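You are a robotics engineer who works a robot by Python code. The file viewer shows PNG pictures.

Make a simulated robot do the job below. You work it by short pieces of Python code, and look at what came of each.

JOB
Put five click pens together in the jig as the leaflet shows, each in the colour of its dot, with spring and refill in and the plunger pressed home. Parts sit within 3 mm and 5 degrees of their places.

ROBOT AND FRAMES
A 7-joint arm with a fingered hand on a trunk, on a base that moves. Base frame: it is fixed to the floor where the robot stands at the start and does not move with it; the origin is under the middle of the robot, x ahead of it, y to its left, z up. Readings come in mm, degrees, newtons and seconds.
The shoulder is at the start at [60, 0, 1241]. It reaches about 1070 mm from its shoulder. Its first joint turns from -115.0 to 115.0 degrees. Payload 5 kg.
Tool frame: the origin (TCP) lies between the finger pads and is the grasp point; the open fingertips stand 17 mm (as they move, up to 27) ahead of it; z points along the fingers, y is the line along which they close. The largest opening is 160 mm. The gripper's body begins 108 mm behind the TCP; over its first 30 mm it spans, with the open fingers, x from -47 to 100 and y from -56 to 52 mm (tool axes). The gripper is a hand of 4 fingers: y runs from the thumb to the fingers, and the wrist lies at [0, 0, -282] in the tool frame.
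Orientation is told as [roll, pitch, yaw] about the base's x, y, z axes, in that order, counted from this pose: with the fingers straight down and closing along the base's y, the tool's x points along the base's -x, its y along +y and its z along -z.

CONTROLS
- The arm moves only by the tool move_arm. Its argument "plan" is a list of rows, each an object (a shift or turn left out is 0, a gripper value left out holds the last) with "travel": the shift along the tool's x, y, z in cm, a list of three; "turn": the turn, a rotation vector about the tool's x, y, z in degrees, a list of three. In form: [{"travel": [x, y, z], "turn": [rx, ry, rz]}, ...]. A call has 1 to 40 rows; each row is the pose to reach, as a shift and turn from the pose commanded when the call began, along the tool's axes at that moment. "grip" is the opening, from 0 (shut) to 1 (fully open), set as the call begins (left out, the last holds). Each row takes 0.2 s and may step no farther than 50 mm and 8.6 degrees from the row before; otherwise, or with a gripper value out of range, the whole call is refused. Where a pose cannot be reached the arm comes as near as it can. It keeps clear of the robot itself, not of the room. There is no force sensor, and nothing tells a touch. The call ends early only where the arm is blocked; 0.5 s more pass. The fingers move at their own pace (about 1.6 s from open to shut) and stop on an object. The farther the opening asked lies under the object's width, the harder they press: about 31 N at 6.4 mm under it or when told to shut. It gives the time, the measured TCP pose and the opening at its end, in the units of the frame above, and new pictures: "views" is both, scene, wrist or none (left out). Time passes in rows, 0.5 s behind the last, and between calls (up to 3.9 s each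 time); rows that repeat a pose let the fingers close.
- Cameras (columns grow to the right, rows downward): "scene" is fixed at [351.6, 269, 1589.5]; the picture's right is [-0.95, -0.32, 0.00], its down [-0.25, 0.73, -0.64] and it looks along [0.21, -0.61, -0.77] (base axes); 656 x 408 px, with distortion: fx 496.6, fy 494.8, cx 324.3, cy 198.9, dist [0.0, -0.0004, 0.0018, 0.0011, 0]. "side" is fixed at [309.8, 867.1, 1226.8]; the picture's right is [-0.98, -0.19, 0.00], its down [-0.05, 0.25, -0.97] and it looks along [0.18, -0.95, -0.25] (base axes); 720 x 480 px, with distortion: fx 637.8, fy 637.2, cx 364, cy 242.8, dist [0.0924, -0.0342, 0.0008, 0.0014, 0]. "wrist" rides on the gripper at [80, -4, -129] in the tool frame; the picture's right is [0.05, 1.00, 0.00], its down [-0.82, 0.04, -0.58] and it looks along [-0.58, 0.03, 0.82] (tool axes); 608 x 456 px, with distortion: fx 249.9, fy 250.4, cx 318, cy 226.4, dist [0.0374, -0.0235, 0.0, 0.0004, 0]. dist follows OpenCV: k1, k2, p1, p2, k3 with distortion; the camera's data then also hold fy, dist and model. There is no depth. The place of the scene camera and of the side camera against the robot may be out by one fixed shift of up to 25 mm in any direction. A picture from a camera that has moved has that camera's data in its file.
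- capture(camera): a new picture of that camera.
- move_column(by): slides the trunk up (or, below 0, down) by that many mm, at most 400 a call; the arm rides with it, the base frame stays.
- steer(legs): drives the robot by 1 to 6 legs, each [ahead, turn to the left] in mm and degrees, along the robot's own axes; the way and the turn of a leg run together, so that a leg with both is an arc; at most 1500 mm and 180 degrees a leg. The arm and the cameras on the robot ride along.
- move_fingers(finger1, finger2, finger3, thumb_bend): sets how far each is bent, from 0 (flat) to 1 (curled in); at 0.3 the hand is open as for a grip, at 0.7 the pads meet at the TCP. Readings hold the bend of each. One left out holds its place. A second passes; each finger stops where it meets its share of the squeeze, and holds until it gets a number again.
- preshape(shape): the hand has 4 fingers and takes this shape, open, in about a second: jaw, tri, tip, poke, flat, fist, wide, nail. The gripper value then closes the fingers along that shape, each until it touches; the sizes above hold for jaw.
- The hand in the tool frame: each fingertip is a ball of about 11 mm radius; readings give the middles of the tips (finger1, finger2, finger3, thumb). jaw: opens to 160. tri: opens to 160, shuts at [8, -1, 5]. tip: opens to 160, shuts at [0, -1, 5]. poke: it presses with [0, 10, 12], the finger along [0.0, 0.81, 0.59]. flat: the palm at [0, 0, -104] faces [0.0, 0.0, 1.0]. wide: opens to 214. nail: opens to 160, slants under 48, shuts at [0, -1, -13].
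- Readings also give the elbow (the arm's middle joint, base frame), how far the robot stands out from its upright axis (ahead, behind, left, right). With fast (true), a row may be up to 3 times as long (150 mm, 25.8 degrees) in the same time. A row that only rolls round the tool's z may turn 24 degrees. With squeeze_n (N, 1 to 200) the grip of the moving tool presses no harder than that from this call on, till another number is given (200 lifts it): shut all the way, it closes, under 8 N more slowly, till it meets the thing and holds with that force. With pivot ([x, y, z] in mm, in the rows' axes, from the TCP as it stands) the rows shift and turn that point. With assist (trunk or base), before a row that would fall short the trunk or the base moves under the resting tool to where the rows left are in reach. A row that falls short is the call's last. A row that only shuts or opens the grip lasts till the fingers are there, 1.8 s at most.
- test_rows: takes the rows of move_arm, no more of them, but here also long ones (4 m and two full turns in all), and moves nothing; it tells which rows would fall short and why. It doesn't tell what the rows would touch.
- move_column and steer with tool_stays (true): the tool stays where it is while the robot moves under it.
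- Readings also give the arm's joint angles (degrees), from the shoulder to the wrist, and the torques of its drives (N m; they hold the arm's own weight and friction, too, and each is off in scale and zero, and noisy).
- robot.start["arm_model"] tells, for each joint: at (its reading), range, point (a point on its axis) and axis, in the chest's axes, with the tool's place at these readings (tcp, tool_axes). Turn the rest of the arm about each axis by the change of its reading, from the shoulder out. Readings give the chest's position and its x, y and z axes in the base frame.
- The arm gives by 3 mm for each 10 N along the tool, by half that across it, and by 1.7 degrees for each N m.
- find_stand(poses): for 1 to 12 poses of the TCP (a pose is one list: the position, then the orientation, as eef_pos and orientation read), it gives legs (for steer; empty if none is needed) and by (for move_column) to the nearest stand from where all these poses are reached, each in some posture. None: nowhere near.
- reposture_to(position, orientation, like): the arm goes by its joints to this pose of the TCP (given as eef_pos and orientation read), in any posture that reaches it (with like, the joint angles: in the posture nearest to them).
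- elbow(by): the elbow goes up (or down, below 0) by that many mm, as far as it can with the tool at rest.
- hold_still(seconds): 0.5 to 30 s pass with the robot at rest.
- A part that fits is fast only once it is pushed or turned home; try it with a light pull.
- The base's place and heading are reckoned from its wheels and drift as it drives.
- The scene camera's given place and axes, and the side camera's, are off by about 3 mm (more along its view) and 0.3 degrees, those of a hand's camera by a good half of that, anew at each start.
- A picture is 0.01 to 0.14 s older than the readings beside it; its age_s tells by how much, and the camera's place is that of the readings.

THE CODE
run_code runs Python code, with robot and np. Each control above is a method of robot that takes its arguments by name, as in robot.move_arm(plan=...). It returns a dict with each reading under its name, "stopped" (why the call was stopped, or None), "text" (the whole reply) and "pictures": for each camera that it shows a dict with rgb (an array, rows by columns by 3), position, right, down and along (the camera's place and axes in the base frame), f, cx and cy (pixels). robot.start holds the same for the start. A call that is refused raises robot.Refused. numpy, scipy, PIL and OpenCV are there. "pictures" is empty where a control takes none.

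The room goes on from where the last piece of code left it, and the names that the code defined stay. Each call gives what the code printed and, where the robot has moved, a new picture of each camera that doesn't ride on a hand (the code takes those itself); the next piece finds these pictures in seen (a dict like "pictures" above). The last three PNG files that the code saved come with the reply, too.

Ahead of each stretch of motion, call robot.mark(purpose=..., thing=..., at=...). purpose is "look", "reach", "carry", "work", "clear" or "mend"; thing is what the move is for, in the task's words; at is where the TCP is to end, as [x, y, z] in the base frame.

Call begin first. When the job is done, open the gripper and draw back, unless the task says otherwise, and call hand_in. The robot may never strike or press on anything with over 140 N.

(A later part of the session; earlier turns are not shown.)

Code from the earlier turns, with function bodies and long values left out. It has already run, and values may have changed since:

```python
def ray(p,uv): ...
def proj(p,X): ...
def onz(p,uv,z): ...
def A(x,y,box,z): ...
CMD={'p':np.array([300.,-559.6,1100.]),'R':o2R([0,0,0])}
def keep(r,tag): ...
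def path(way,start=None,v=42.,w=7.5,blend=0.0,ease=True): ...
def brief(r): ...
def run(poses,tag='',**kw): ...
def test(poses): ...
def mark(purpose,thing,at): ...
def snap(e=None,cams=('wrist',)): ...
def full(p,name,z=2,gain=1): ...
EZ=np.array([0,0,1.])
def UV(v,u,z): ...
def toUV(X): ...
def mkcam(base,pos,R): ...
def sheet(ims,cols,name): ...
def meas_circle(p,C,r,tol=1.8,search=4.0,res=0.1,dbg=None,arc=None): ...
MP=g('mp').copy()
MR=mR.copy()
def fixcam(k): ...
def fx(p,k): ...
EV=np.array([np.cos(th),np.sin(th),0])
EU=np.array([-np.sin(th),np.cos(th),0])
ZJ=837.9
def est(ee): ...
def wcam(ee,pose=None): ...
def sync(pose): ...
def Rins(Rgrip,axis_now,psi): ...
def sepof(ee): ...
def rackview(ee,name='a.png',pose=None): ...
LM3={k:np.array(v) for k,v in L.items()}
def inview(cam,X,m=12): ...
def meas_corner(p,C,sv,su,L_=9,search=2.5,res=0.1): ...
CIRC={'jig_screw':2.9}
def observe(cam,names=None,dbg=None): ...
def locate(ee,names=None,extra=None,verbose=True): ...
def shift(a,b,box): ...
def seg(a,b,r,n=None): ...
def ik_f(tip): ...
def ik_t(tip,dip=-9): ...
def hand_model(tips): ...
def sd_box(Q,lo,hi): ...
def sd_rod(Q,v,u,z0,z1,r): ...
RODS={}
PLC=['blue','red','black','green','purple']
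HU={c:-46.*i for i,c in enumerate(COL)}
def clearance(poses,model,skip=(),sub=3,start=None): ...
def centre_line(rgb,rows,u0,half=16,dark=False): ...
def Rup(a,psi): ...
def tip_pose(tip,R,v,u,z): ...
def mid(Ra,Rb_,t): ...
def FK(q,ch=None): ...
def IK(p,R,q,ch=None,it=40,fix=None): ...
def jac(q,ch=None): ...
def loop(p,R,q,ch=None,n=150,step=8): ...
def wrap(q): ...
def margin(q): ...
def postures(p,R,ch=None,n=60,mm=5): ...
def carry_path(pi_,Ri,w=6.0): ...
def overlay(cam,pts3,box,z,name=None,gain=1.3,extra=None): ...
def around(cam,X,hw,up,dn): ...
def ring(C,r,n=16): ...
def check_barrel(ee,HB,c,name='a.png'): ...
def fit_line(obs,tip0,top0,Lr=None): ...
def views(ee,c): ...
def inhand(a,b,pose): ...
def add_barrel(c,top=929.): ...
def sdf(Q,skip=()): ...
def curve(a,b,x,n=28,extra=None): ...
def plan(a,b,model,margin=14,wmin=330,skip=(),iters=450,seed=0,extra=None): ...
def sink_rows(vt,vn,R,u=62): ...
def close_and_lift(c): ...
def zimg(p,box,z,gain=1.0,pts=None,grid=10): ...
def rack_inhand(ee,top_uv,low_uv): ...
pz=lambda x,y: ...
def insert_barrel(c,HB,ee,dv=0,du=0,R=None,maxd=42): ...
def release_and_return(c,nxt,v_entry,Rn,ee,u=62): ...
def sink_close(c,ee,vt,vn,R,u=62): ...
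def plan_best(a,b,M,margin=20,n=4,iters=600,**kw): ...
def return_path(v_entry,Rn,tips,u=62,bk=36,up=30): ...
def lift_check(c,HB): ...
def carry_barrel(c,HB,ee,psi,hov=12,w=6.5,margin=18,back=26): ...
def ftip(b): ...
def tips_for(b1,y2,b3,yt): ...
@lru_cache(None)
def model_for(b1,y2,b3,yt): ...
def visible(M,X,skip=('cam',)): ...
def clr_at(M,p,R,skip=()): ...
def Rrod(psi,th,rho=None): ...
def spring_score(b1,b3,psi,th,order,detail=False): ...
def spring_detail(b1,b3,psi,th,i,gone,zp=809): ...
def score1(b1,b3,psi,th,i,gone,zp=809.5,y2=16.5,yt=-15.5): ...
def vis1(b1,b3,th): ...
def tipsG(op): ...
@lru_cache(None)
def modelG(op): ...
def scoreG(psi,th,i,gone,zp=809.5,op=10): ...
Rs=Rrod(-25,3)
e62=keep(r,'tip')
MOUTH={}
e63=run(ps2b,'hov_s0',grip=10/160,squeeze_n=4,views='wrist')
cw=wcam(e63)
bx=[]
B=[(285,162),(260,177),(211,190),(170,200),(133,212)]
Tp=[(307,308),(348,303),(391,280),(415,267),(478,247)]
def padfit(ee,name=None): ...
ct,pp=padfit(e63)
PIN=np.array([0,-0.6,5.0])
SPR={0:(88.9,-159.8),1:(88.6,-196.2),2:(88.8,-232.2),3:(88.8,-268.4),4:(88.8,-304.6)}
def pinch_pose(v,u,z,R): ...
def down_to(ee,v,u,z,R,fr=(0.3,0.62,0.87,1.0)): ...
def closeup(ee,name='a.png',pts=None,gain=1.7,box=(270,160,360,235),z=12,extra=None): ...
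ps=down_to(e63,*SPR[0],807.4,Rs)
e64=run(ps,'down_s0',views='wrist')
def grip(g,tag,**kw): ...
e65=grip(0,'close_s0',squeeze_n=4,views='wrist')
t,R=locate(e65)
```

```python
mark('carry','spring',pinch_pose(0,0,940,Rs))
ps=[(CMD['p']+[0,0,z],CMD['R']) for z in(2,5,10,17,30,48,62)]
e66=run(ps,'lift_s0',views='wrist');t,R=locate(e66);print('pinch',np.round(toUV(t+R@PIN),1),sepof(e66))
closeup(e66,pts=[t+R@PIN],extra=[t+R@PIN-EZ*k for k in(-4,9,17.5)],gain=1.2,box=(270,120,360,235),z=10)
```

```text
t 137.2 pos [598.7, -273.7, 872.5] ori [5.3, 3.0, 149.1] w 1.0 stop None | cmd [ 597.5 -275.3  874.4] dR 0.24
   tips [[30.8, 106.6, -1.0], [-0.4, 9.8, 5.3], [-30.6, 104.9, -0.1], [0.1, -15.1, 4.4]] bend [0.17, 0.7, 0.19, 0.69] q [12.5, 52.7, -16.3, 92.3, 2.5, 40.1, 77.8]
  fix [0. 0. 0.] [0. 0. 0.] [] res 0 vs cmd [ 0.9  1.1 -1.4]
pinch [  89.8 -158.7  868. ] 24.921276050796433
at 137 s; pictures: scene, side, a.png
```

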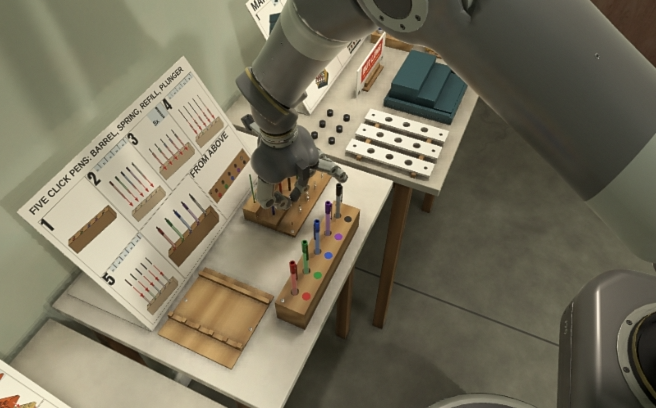

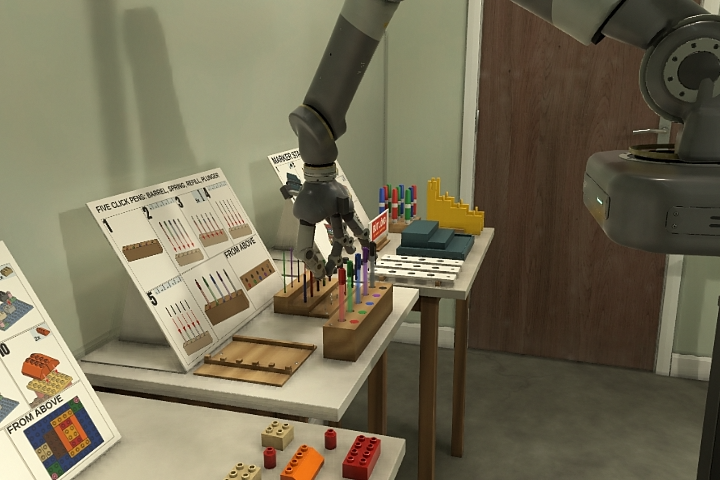

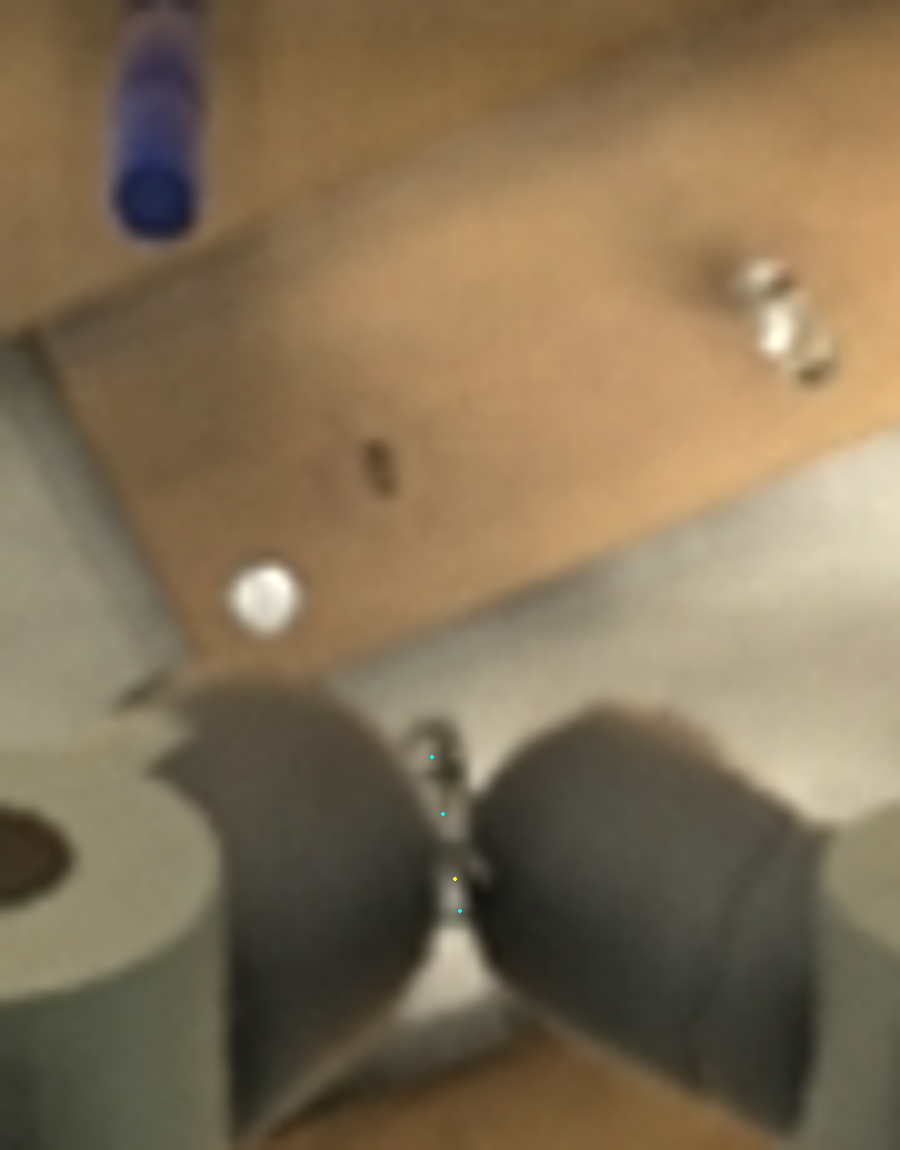

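```python
def on_rod(ee,uv,k,R=None):
    """tool-frame point on the pixel's ray, k mm from the pinch"""
    ct=mkcam(ee['pictures']['wrist'],MP,MR);o,v=ray(ct,uv);b=(o-PIN)@v;c=(o-PIN)@(o-PIN)-k*k
    return o+v*(-b+np.sqrt(b*b-c))
TIP=on_rod(e66,A(434,750,(270,120,360,235),10),17.8);print(TIP,Rs@(TIP-PIN))
del RODS['s0']
for i in range(5):RODS['pin%d'%i]=(88.8,SPR[i][1],788,800,1.0)
def held_model(ee,tip=None,r=2.4):
    M=hand_model(ee['fingertips']);tp=[list(x) for x in ee['fingertips']];tp[0]=[30,91,6];tp[2]=[-30,91,6];M2=hand_model(tp);M['f1b']=M2['f1'];M['f3b']=M2['f3']
    if tip is not None:M['part']=np.array(seg(PIN,tip+(PIN-tip)/np.linalg.norm(PIN-tip)*r,r))
    return M
def carry_to(c,tip,ee,R,hov=4,r=2.4,margin=16,pre=22):
    M=held_model(ee,tip,r);p1=MOUTH[c]+[0,0,hov]-R@tip
    way=plan_best((CMD['p'],CMD['R']),(p1+[0,0,pre],R),M,margin=margin,n=2,iters=400)
    ps=path(way+[(p1+[0,0,8],R,16),(p1,R,7)],v=38);print(len(ps));cl_=clearance(ps[:-2],M);rr=test(ps)
    return ps,cl_,'every row' in rr['text']
ps,cl_,ok=carry_to('red',TIP,e66,Rs)
for p,R in ps:print(np.round(toUV(p+R@TIP)))
```

```text
[-0.54301518 -2.13440053 22.72542664] [  0.24644207  -0.34625589 -17.79492549]
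  best len 237 clr 15.9 wrist 472
10
  clear: [('f3-clip_black', 12.0, 2), ('f3b-clip_black', 14.3, 2), ('f3-b_black', 14.6, 2), ('f3b-clip_purple', 14.6, 3), ('f3b-b_purple', 15.7, 3), ('part-b_red', 15.7, 7)]
every row is in reach
[  96. -151.  865.]
[ 103. -129.  891.]
[  97. -104.  914.]
[ 80. -78. 929.]
[ 56. -54. 938.]
[ 30. -32. 944.]
[  5.  -9. 951.]
[ -0.  -0. 945.]
[ -0.  -0. 936.]
[ -0.  -0. 933.]
at 137 s; pictures: scene, side
```

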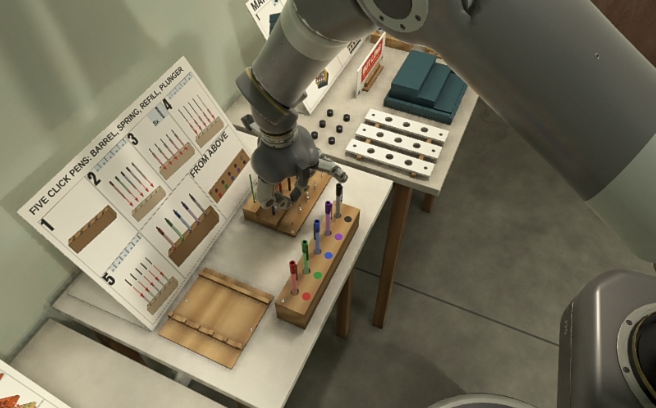

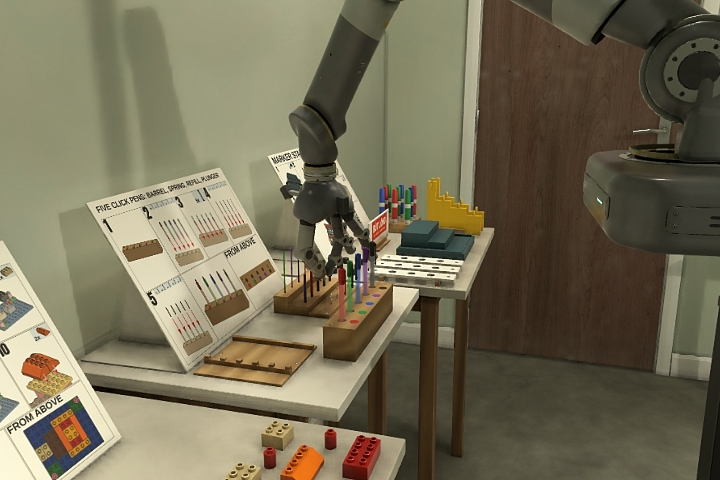

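```python
ps,cl_,ok=carry_to('red',TIP,e66,Rs,hov=5.5)
e67=run(ps,'hov_red',views='wrist');t,R=locate(e67);print('tip',np.round(toUV(t+R@TIP)-toUV(MOUTH['red']),1),sepof(e67))
BX=(285,165,345,220)
def mouthview(ee,c,tip,name='a.png',gain=1.3,box=BX,z=18,r=2.2):
    t,R=ee['pose'];overlay(wcam(ee),ring(t+R@tip,r,10),box,z,name,gain=gain,extra=np.r_[ring(MOUTH[c],3.3,16),ring(MOUTH[c],4.7,16)])
mouthview(e67,'red',TIP);full(e67['pictures']['wrist'],'b.png',2,1.1)
```

```text
best len 238 clr 16.1 wrist 472
10
  clear: [('f3-clip_black', 12.2, 2), ('f3b-clip_black', 13.9, 2), ('f3-b_black', 14.7, 2), ('f3b-clip_purple', 16.1, 3), ('f3b-b_black', 16.7, 2), ('f3b-b_purple', 17.2, 3)]
every row is in reach
t 139.5 pos [525.1, -108.1, 957.6] ori [5.4, 3.0, 149.3] w 1.0 stop None | cmd [ 524.8 -107.5  957.3] dR 0.11
   tips [[30.8, 106.6, -1.0], [-0.4, 9.8, 5.3], [-30.6, 104.9, -0.1], [0.1, -15.1, 4.4]] bend [0.17, 0.7, 0.19, 0.69] q [-8.5, 32.3, -21.0, 117.5, 0.1, 36.6, 94.1]
  fix [-0.64 -0.38  0.4 ] [-0.04  0.02 -0.03] ['h_black'] res 0.4 vs cmd [-0.  -0.5  0.3]
tip [-0.1 -0.5  5.8] 24.921276050796433
at 139 s; pictures: scene, side, a.png, b.png
```

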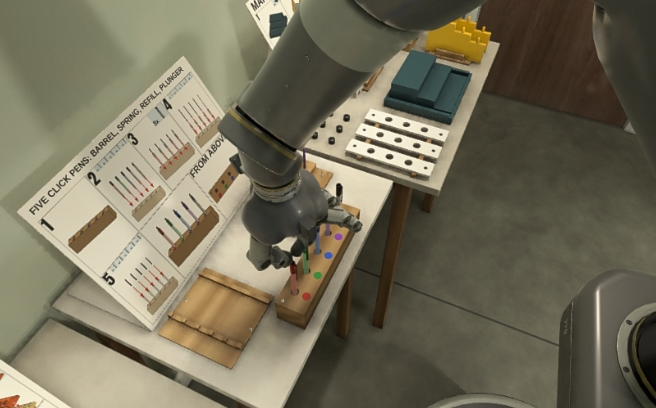

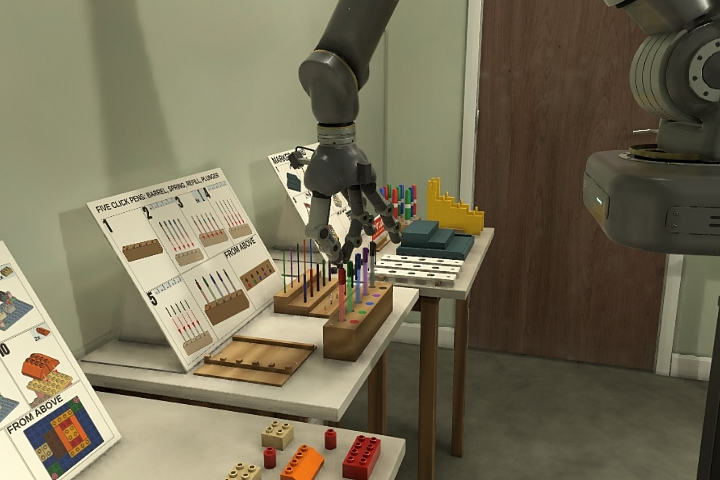

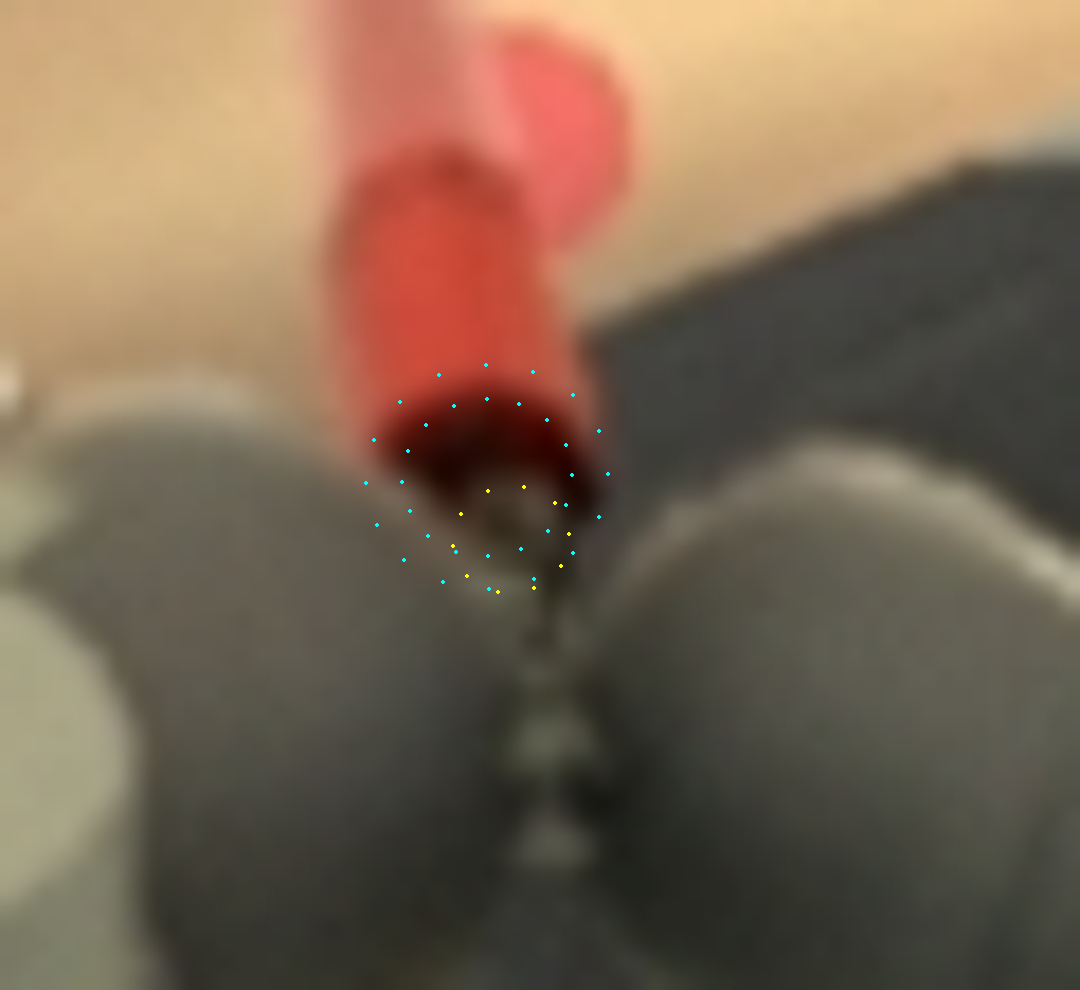

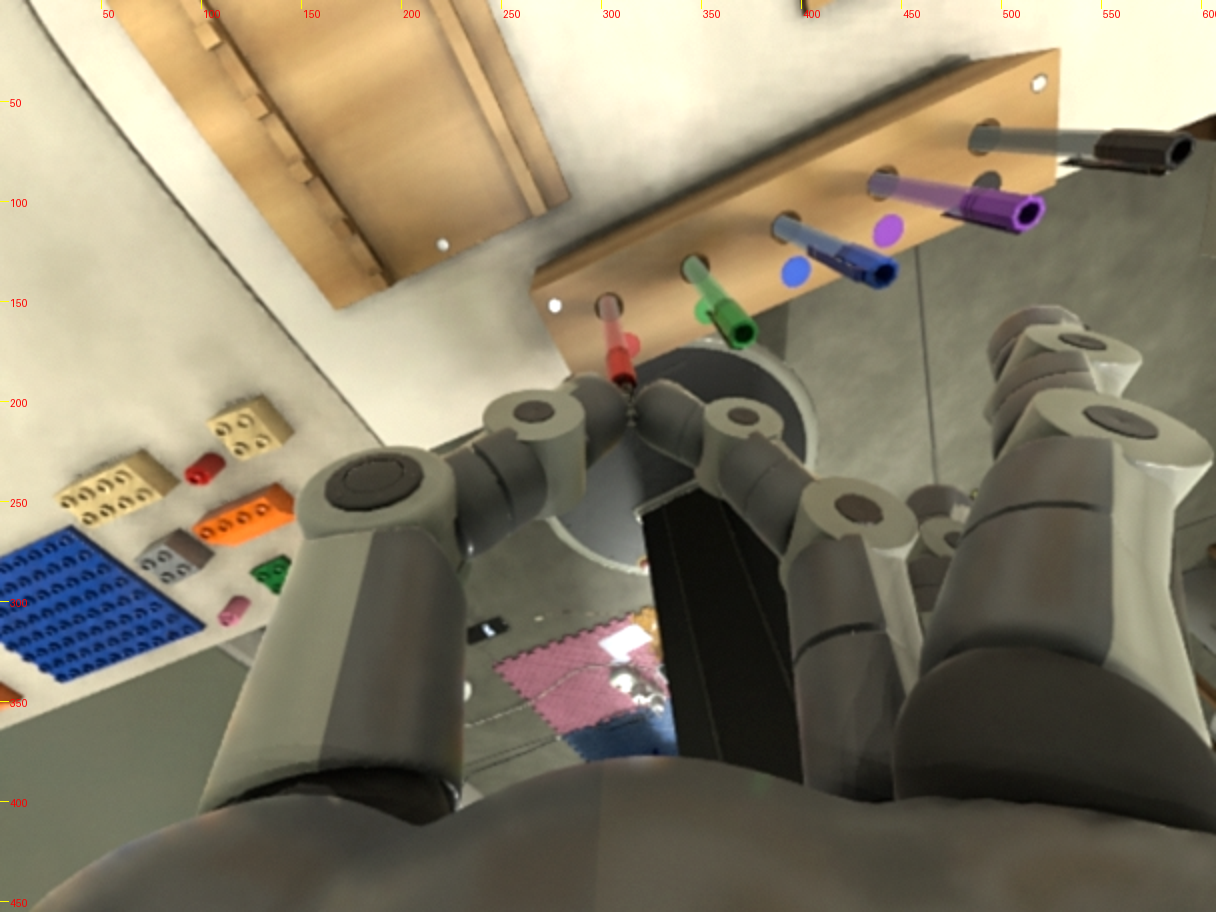

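```python
cam=wcam(e67,est(e67));dbg=[]
for k in('jig_screw','d_blue','d_purple'):
    Cc,rr,rms,ok=meas_circle(cam,LM3[k],CIRC[k],tol=0.9,search=2,dbg=dbg);print(k,np.round(toUV(Cc)-toUV(LM3[k]),2),round(rr,2),round(rms,2),ok)
for c in HU:
    Cc,rr,rms,ok=meas_circle(cam,MOUTH[c],3.3,tol=0.8,search=1.5,dbg=dbg);print(c,np.round(toUV(Cc)-toUV(MOUTH[c]),2),round(rr,2),round(rms,2),ok)
sheet([i.resize((i.width*2,i.height*2)) for i in dbg],4,'a.png')
snap(e67,('side','scene'));cd=fx(e67['pictures']['side'],'D');t,R=e67['pose']
overlay(cd,[t+R@TIP,t+R@PIN],around(cd,MOUTH['red'],25,35,15),16,'b.png',extra=ring(MOUTH['red'],4.7))
```

```text
jig_screw [0.2  0.82 0.  ] 2.9 0.12 1.0
d_blue [0.73 0.88 0.  ] 7.31 0.13 0.9583333333333334
d_purple [0.96 0.81 0.  ] 7.37 0.11 0.9861111111111112
red [ 1.32 -0.25  0.  ] 3.09 0.07 0.6666666666666666
green [-0.06  1.22  0.  ] 3.25 0.04 0.9722222222222222
blue [-0.62  1.11  0.  ] 3.58 0.07 0.7083333333333334
purple [0.37 0.94 0.  ] 3.09 0.08 1.0
black [0.18 0.89 0.  ] 3.16 0.09 0.9444444444444444
at 139 s; pictures: a.png, b.png
```

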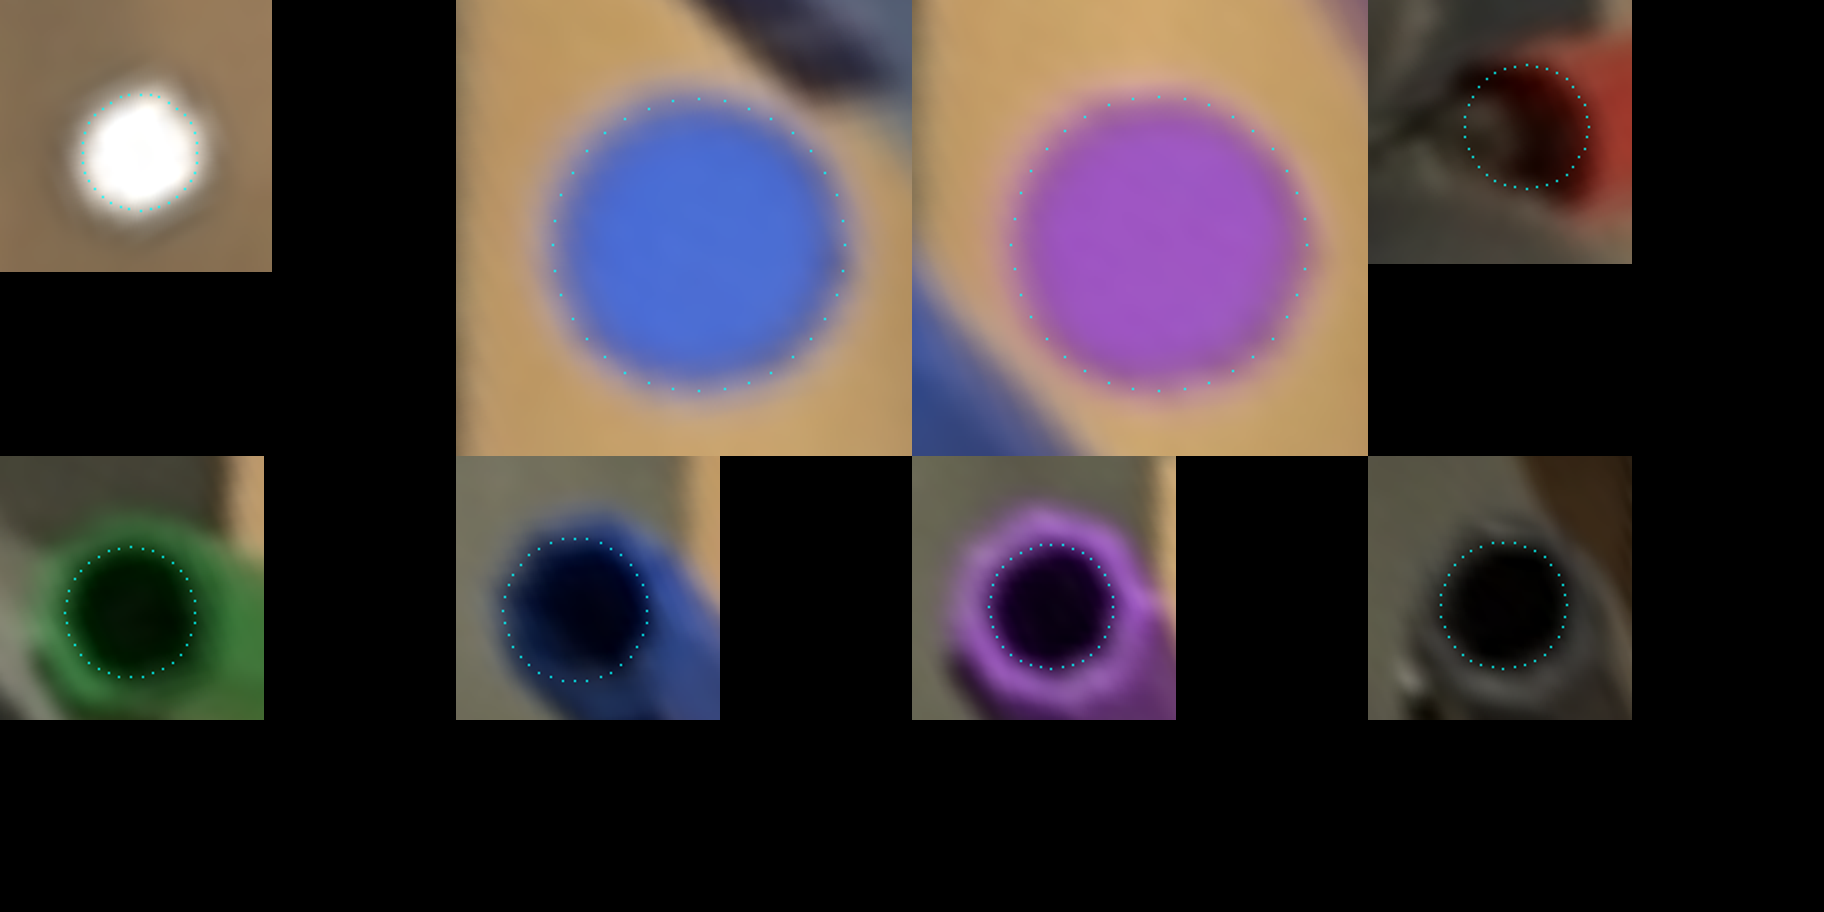

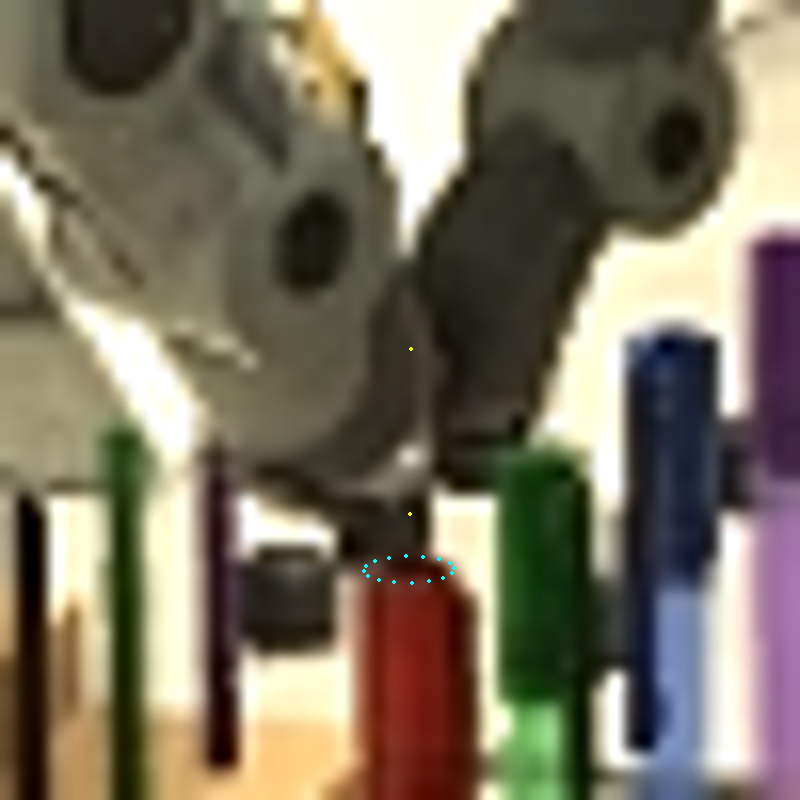

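```python
def loc2(ee,mouths=True,verbose=True,skip=()):
    ee.pop('pose',None);cam=wcam(ee,est(ee));ex=[];nm=[]
    L=[(k,LM3[k],CIRC[k],0.3,0.16,0.3) for k in CIRC if k[0] in'dj']
    if mouths:L+=[('m_'+c,MOUTH[c],3.17,0.2,0.1,0.35) for c in HU if c not in skip]
    for k,X,r_,tr,trms,sg in L:
        if not all(inview(cam,X+(r_+1)*d,2) for d in(EV,-EV,EU,-EU)):continue
        try:Cc,rr,rms,ok=meas_circle(cam,X,r_,tol=0.8,search=2)
        except Exception:continue
        if abs(rr-r_)<tr and rms<trms and ok>0.9:ex.append((X,proj(cam,Cc),sg));nm.append(k)
    if verbose:print('  used',nm)
    return locate(ee,names=['x'],extra=ex,verbose=verbose)
t,R=loc2(e67)
TIP2=on_rod(e67,A(507,529,BX,18),17.8);print(TIP,TIP2)
for T_ in(TIP,TIP2):print('tip',np.round(toUV(t+R@T_)-toUV(MOUTH['red']),2))
cw=wcam(e67);print('mouth seen',np.round(toUV(onz(cw,A(490,485,BX,18),929))-toUV(MOUTH['red']),2))
mouthview(e67,'red',TIP2,gain=2.2)
```

```text
used ['jig_screw', 'd_blue', 'd_purple', 'm_green', 'm_purple', 'm_black']
  fix [-0.16 -0.92  0.07] [ 0.02  0.06 -0.04] [] res 2.0 vs cmd [ 0.4 -1.   0. ]
[-0.54301518 -2.13440053 22.72542664] [-0.08410123 -2.31040432 22.71743334]
tip [ 0.4  -0.98  5.51]
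tip [ 0.89 -1.01  5.53]
mouth seen [ 0.31 -0.53  0.01]
at 139 s; pictures: a.png
```

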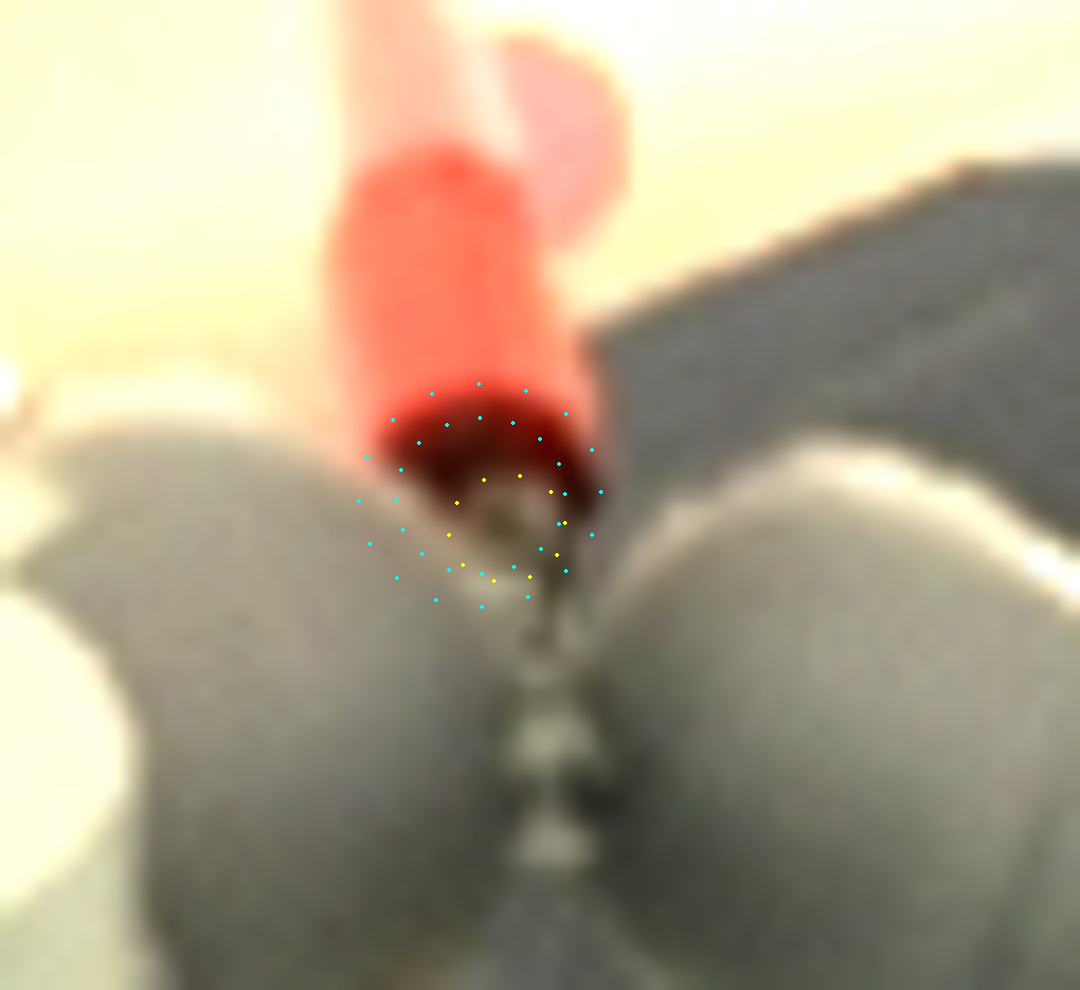

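```python
def nudge_down(dv,du,dz,fr=(0.15,0.35,0.58,0.8,1.0),lat=(1,1,1,1,1)):
    return [(CMD['p']+(dv*EV+du*EU)*l-EZ*dz*f,CMD['R']) for f,l in zip(fr,lat)]
e68=run(nudge_down(-0.5,0.7,11),'in_red',views='wrist');t,R=loc2(e68,skip=('red',));print('tip',np.round(toUV(t+R@TIP2)-toUV(MOUTH['red']),2),sepof(e68),e68['joint torques'],e67['joint torques'])
mouthview(e68,'red',TIP2,gain=2.0)
snap(e68,('side',));cd=fx(e68['pictures']['side'],'D')
overlay(cd,[t+R@TIP,t+R@PIN],around(cd,MOUTH['red'],25,35,15),16,'b.png',extra=ring(MOUTH['red'],4.7))
```

```text
t 140.8 pos [525.0, -105.9, 944.9] ori [5.3, 2.8, 149.2] w 1.0 stop None | cmd [ 524.4 -106.7  946.3] dR 0.29
   tips [[30.8, 106.6, -1.0], [-0.4, 9.8, 5.3], [-30.6, 104.9, -0.1], [0.1, -15.1, 4.4]] bend [0.17, 0.7, 0.19, 0.69] q [-8.1, 33.7, -20.4, 117.4, 1.2, 35.0, 94.2]
  used ['jig_screw', 'd_blue', 'd_purple', 'm_green', 'm_purple']
  fix [ 0.08 -1.56  0.65] [ 0.    0.06 -0.05] [] res 1.5 vs cmd [ 1.2 -0.5 -1.2]
tip [ 1.15  0.25 -6.68] 24.921276050796433 [0.37, -17.01, 0.17, -11.01, -0.08, -0.12, -0.06] [1.2, -15.78, -1.01, -11.26, 0.03, -0.12, -0.13]
at 141 s; pictures: scene, side, a.png, b.png
```

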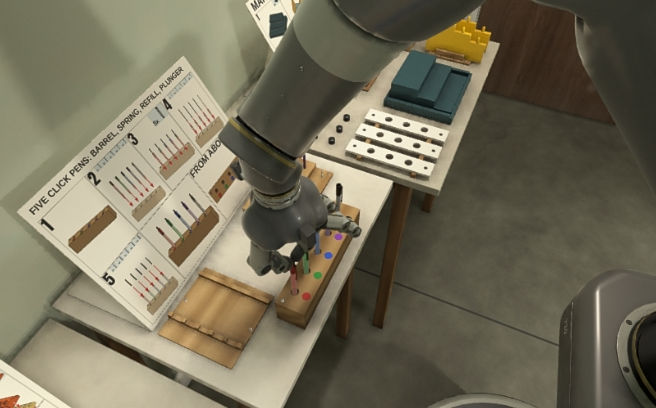

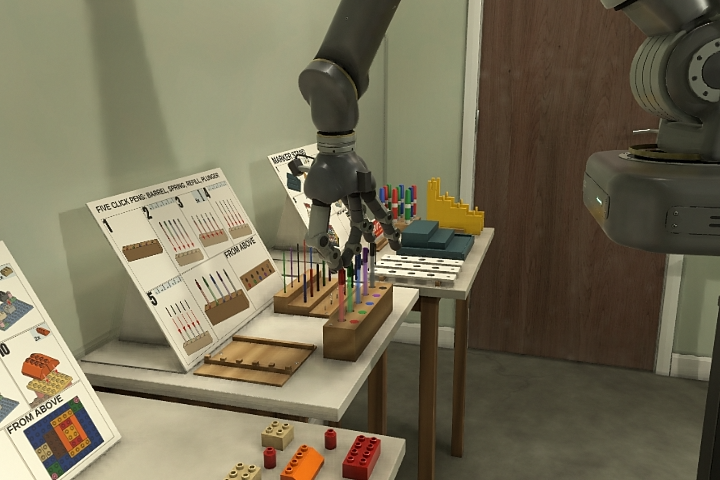

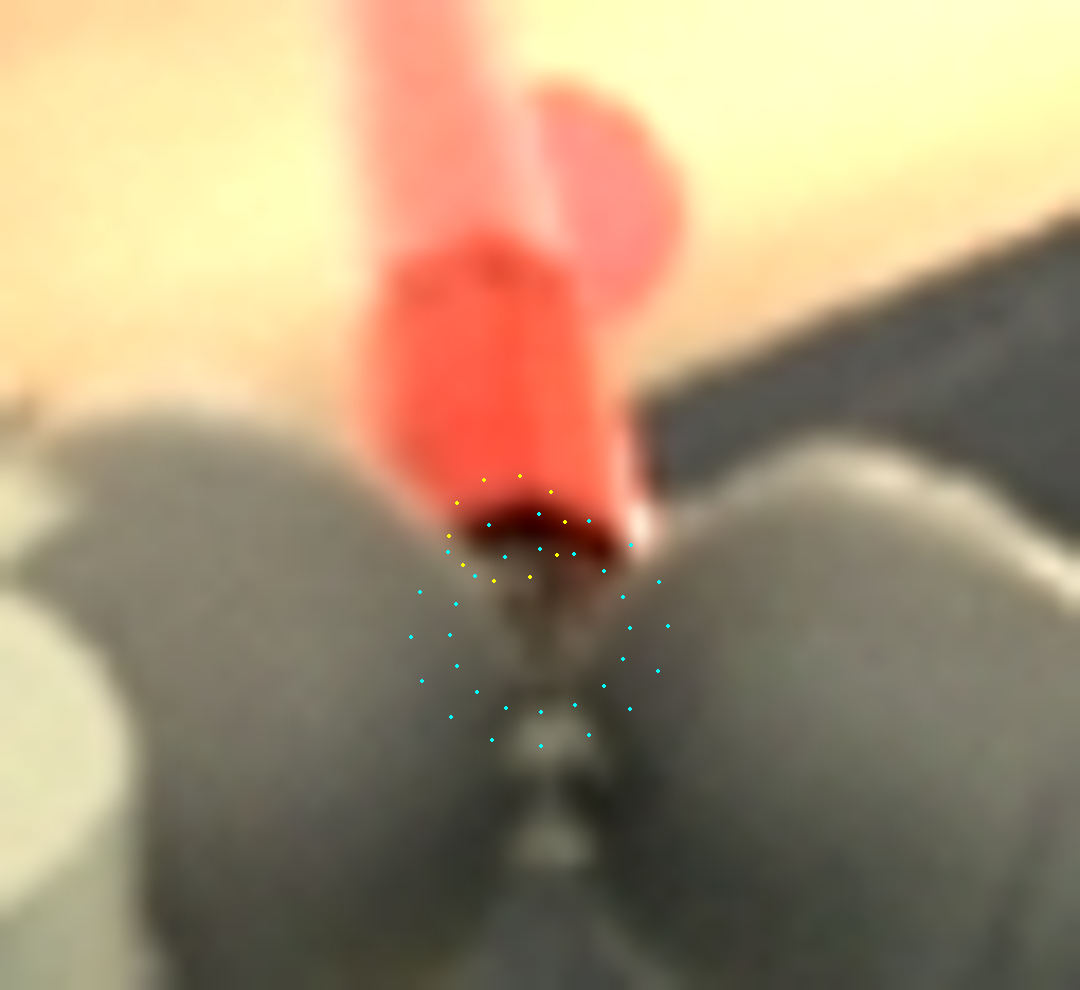

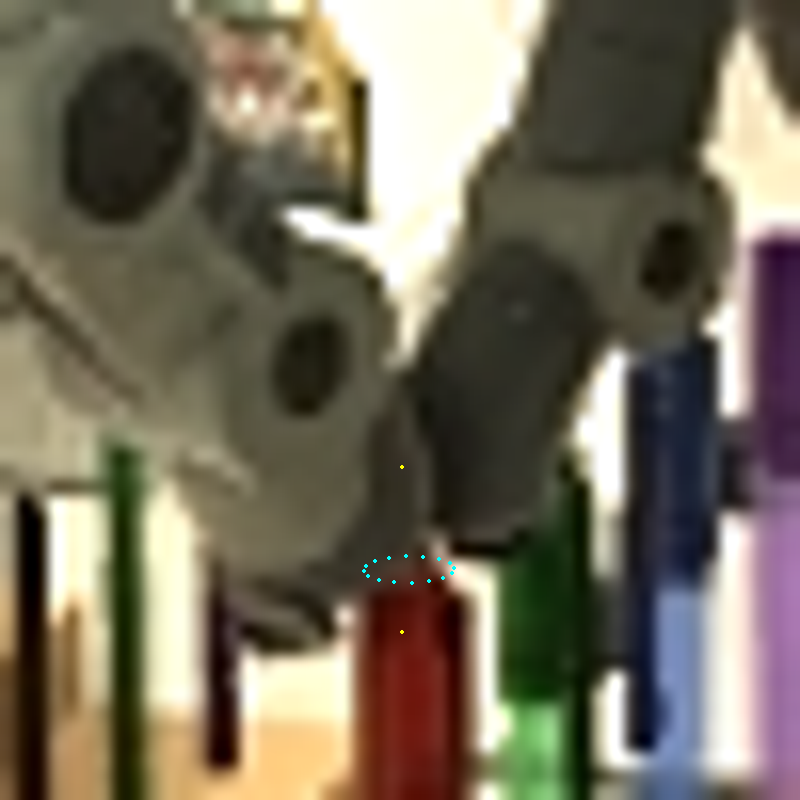

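```python
mark('clear','spring',CMD['p']+[0,0,25])
e69=grip(10/160,'rel_red',views='wrist');t,R=loc2(e69,skip=('red',));mouthview(e69,'red',TIP2,gain=2.0)
snap(e69,('side','scene'));cd=fx(e69['pictures']['side'],'D')
sheet([overlay(cd,[MOUTH['red']],around(cd,UV(0,0,ZJ),16,65,6),12),overlay(fx(e62['pictures']['side'],'D'),[MOUTH['red']],around(cd,UV(0,0,ZJ),16,65,6),12)],2,'b.png')
```

```text
t 142.1 pos [525.0, -106.1, 945.3] ori [5.4, 3.0, 149.2] w 10.1 stop None | cmd [ 524.4 -106.7  946.3] dR 0.11
   tips [[30.6, 119.2, -9.4], [-0.2, 15.3, 5.9], [-30.5, 119.2, -10.4], [0.0, -18.1, 4.1]] bend [0.05, 0.68, 0.05, 0.68] q [-8.2, 33.7, -20.4, 117.4, 1.2, 35.0, 94.2]
  used ['jig_screw', 'd_blue', 'd_purple', 'm_green', 'm_purple']
  fix [-0.04 -1.3   0.65] [ 0.03  0.07 -0.03] [] res 1.9 vs cmd [ 1.1 -0.5 -0.8]
at 142 s; pictures: scene, side, a.png, b.png
```

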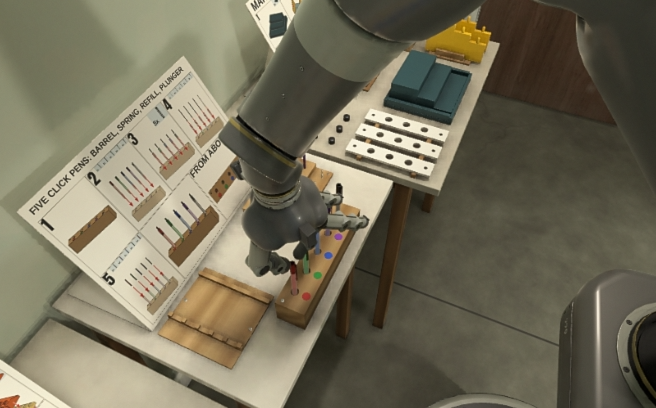

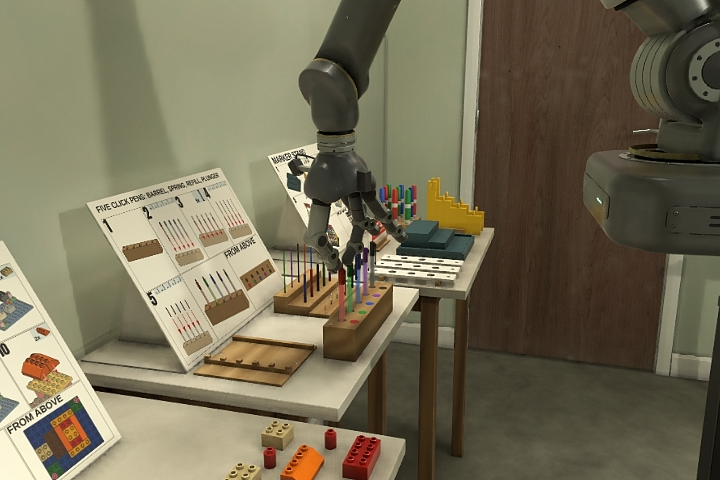

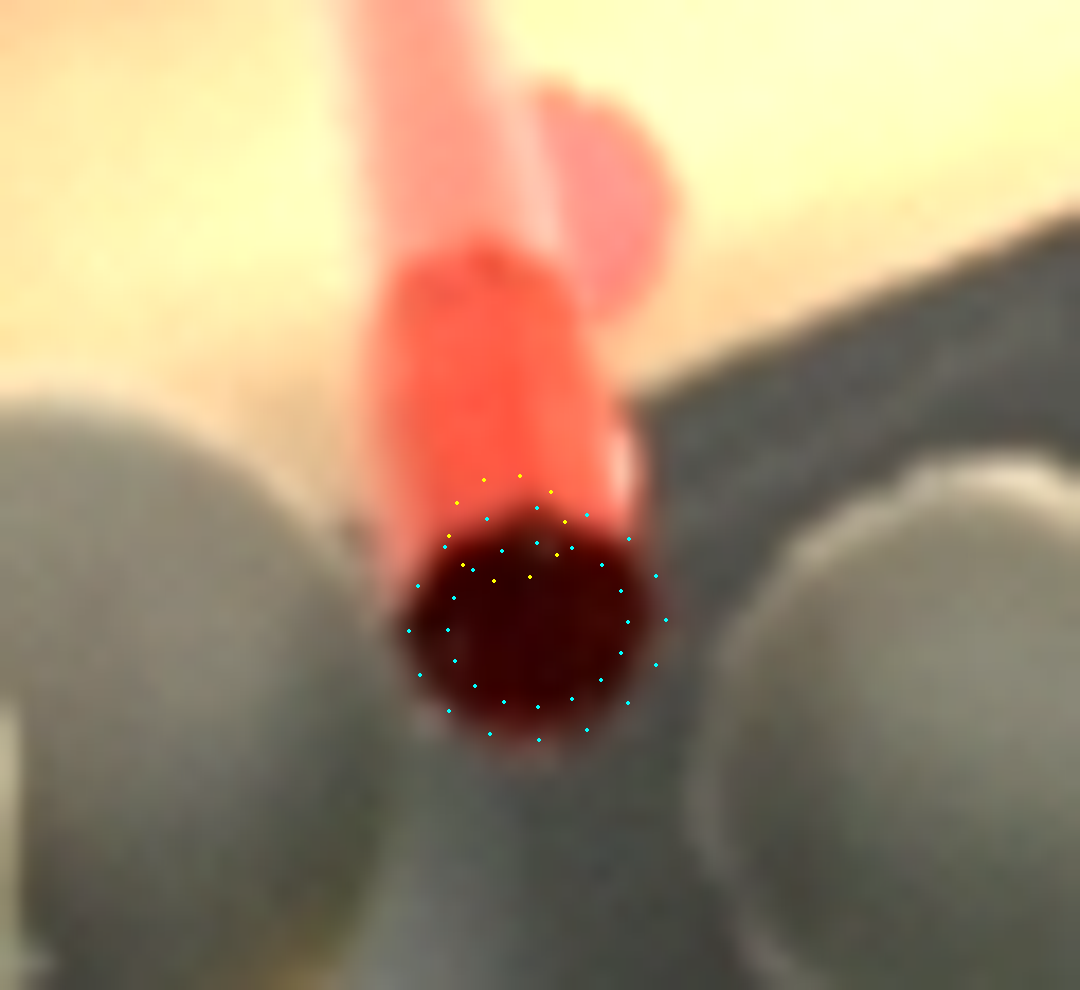

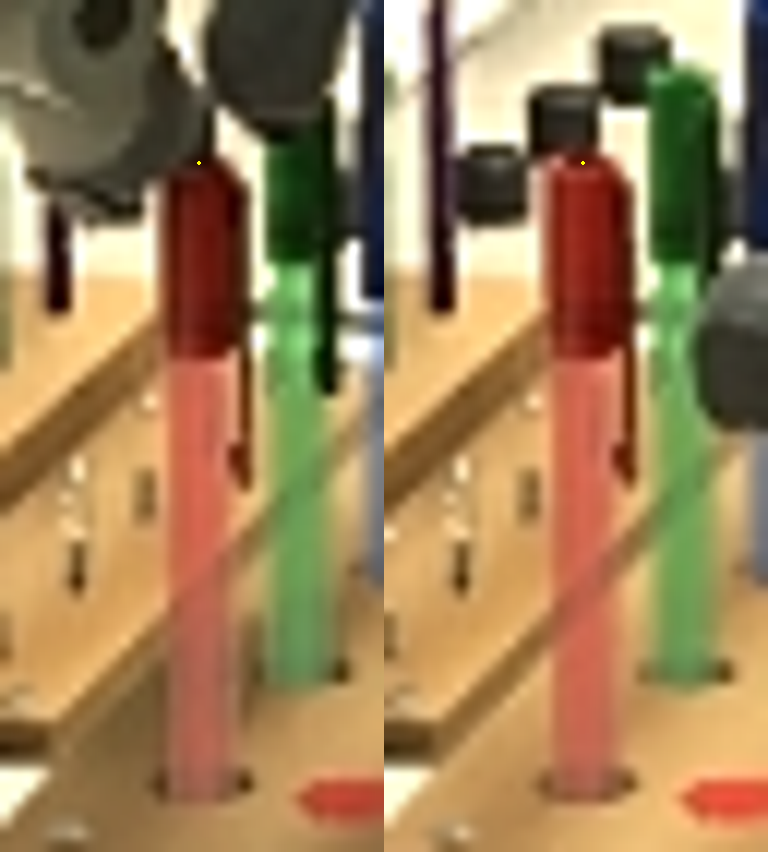

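```python
dbg=[]
for ee in(e63,e64,e65,e66):
    loc2(ee,mouths=False)
    cw=wcam(ee)
    for i,c in enumerate(PLC):
        X=UV(131.5,-160.2-36*i,859.5)
        if all(inview(cw,X+4*d,2) for d in(EV,-EV,EU,-EU)):
            Cc,rr,rms,ok=meas_circle(cw,X,2.6,tol=0.6,search=2,dbg=dbg);print(ee['tag'],c,np.round(toUV(Cc)-[0,-160-36*i,0],2),round(rr,2),round(rms,2),round(ok,2))
sheet([i.resize((i.width*2,i.height*2)) for i in dbg],6,'a.png')
```

```text
used []
  fix [0. 0. 0.] [0. 0. 0.] [] res 0 vs cmd [0.  0.9 0.4]
hov_s0 blue [131.54   0.08 859.5 ] 2.23 0.08 0.99
hov_s0 red [131.    -0.18 859.5 ] 2.38 0.07 0.62
hov_s0 black [131.67   0.43 859.5 ] 2.51 0.04 0.65
hov_s0 green [131.61   0.12 859.5 ] 2.2 0.02 0.85
  used []
  fix [0. 0. 0.] [0. 0. 0.] [] res 0 vs cmd [-0.3  0.8 -1.9]
down_s0 blue [131.04   0.7  859.5 ] 2.44 0.08 0.79
down_s0 red [131.82   0.73 859.5 ] 2.51 0.05 0.5
down_s0 black [131.27   1.01 859.5 ] 2.49 0.07 0.67
  used []
  fix [0. 0. 0.] [0. 0. 0.] [] res 0 vs cmd [-0.3  0.7 -1.6]
close_s0 blue [130.9    0.66 859.5 ] 2.36 0.11 0.82
close_s0 red [131.4    0.38 859.5 ] 2.26 0.06 0.58
close_s0 black [131.08   1.   859.5 ] 2.46 0.05 0.68
  used []
  fix [0. 0. 0.] [0. 0. 0.] [] res 0 vs cmd [ 0.9  1.1 -1.4]
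lift_s0 blue [131.63   1.04 859.5 ] 2.18 0.1 1.0
lift_s0 red [131.71   0.75 859.5 ] 2.23 0.06 0.57
lift_s0 black [131.82   1.42 859.5 ] 2.52 0.08 0.65
lift_s0 green [131.83   1.7  859.5 ] 2.52 0.06 0.65
lift_s0 purple [131.45   1.58 859.5 ] 2.14 0.08 1.0
at 142 s; pictures: a.png
```

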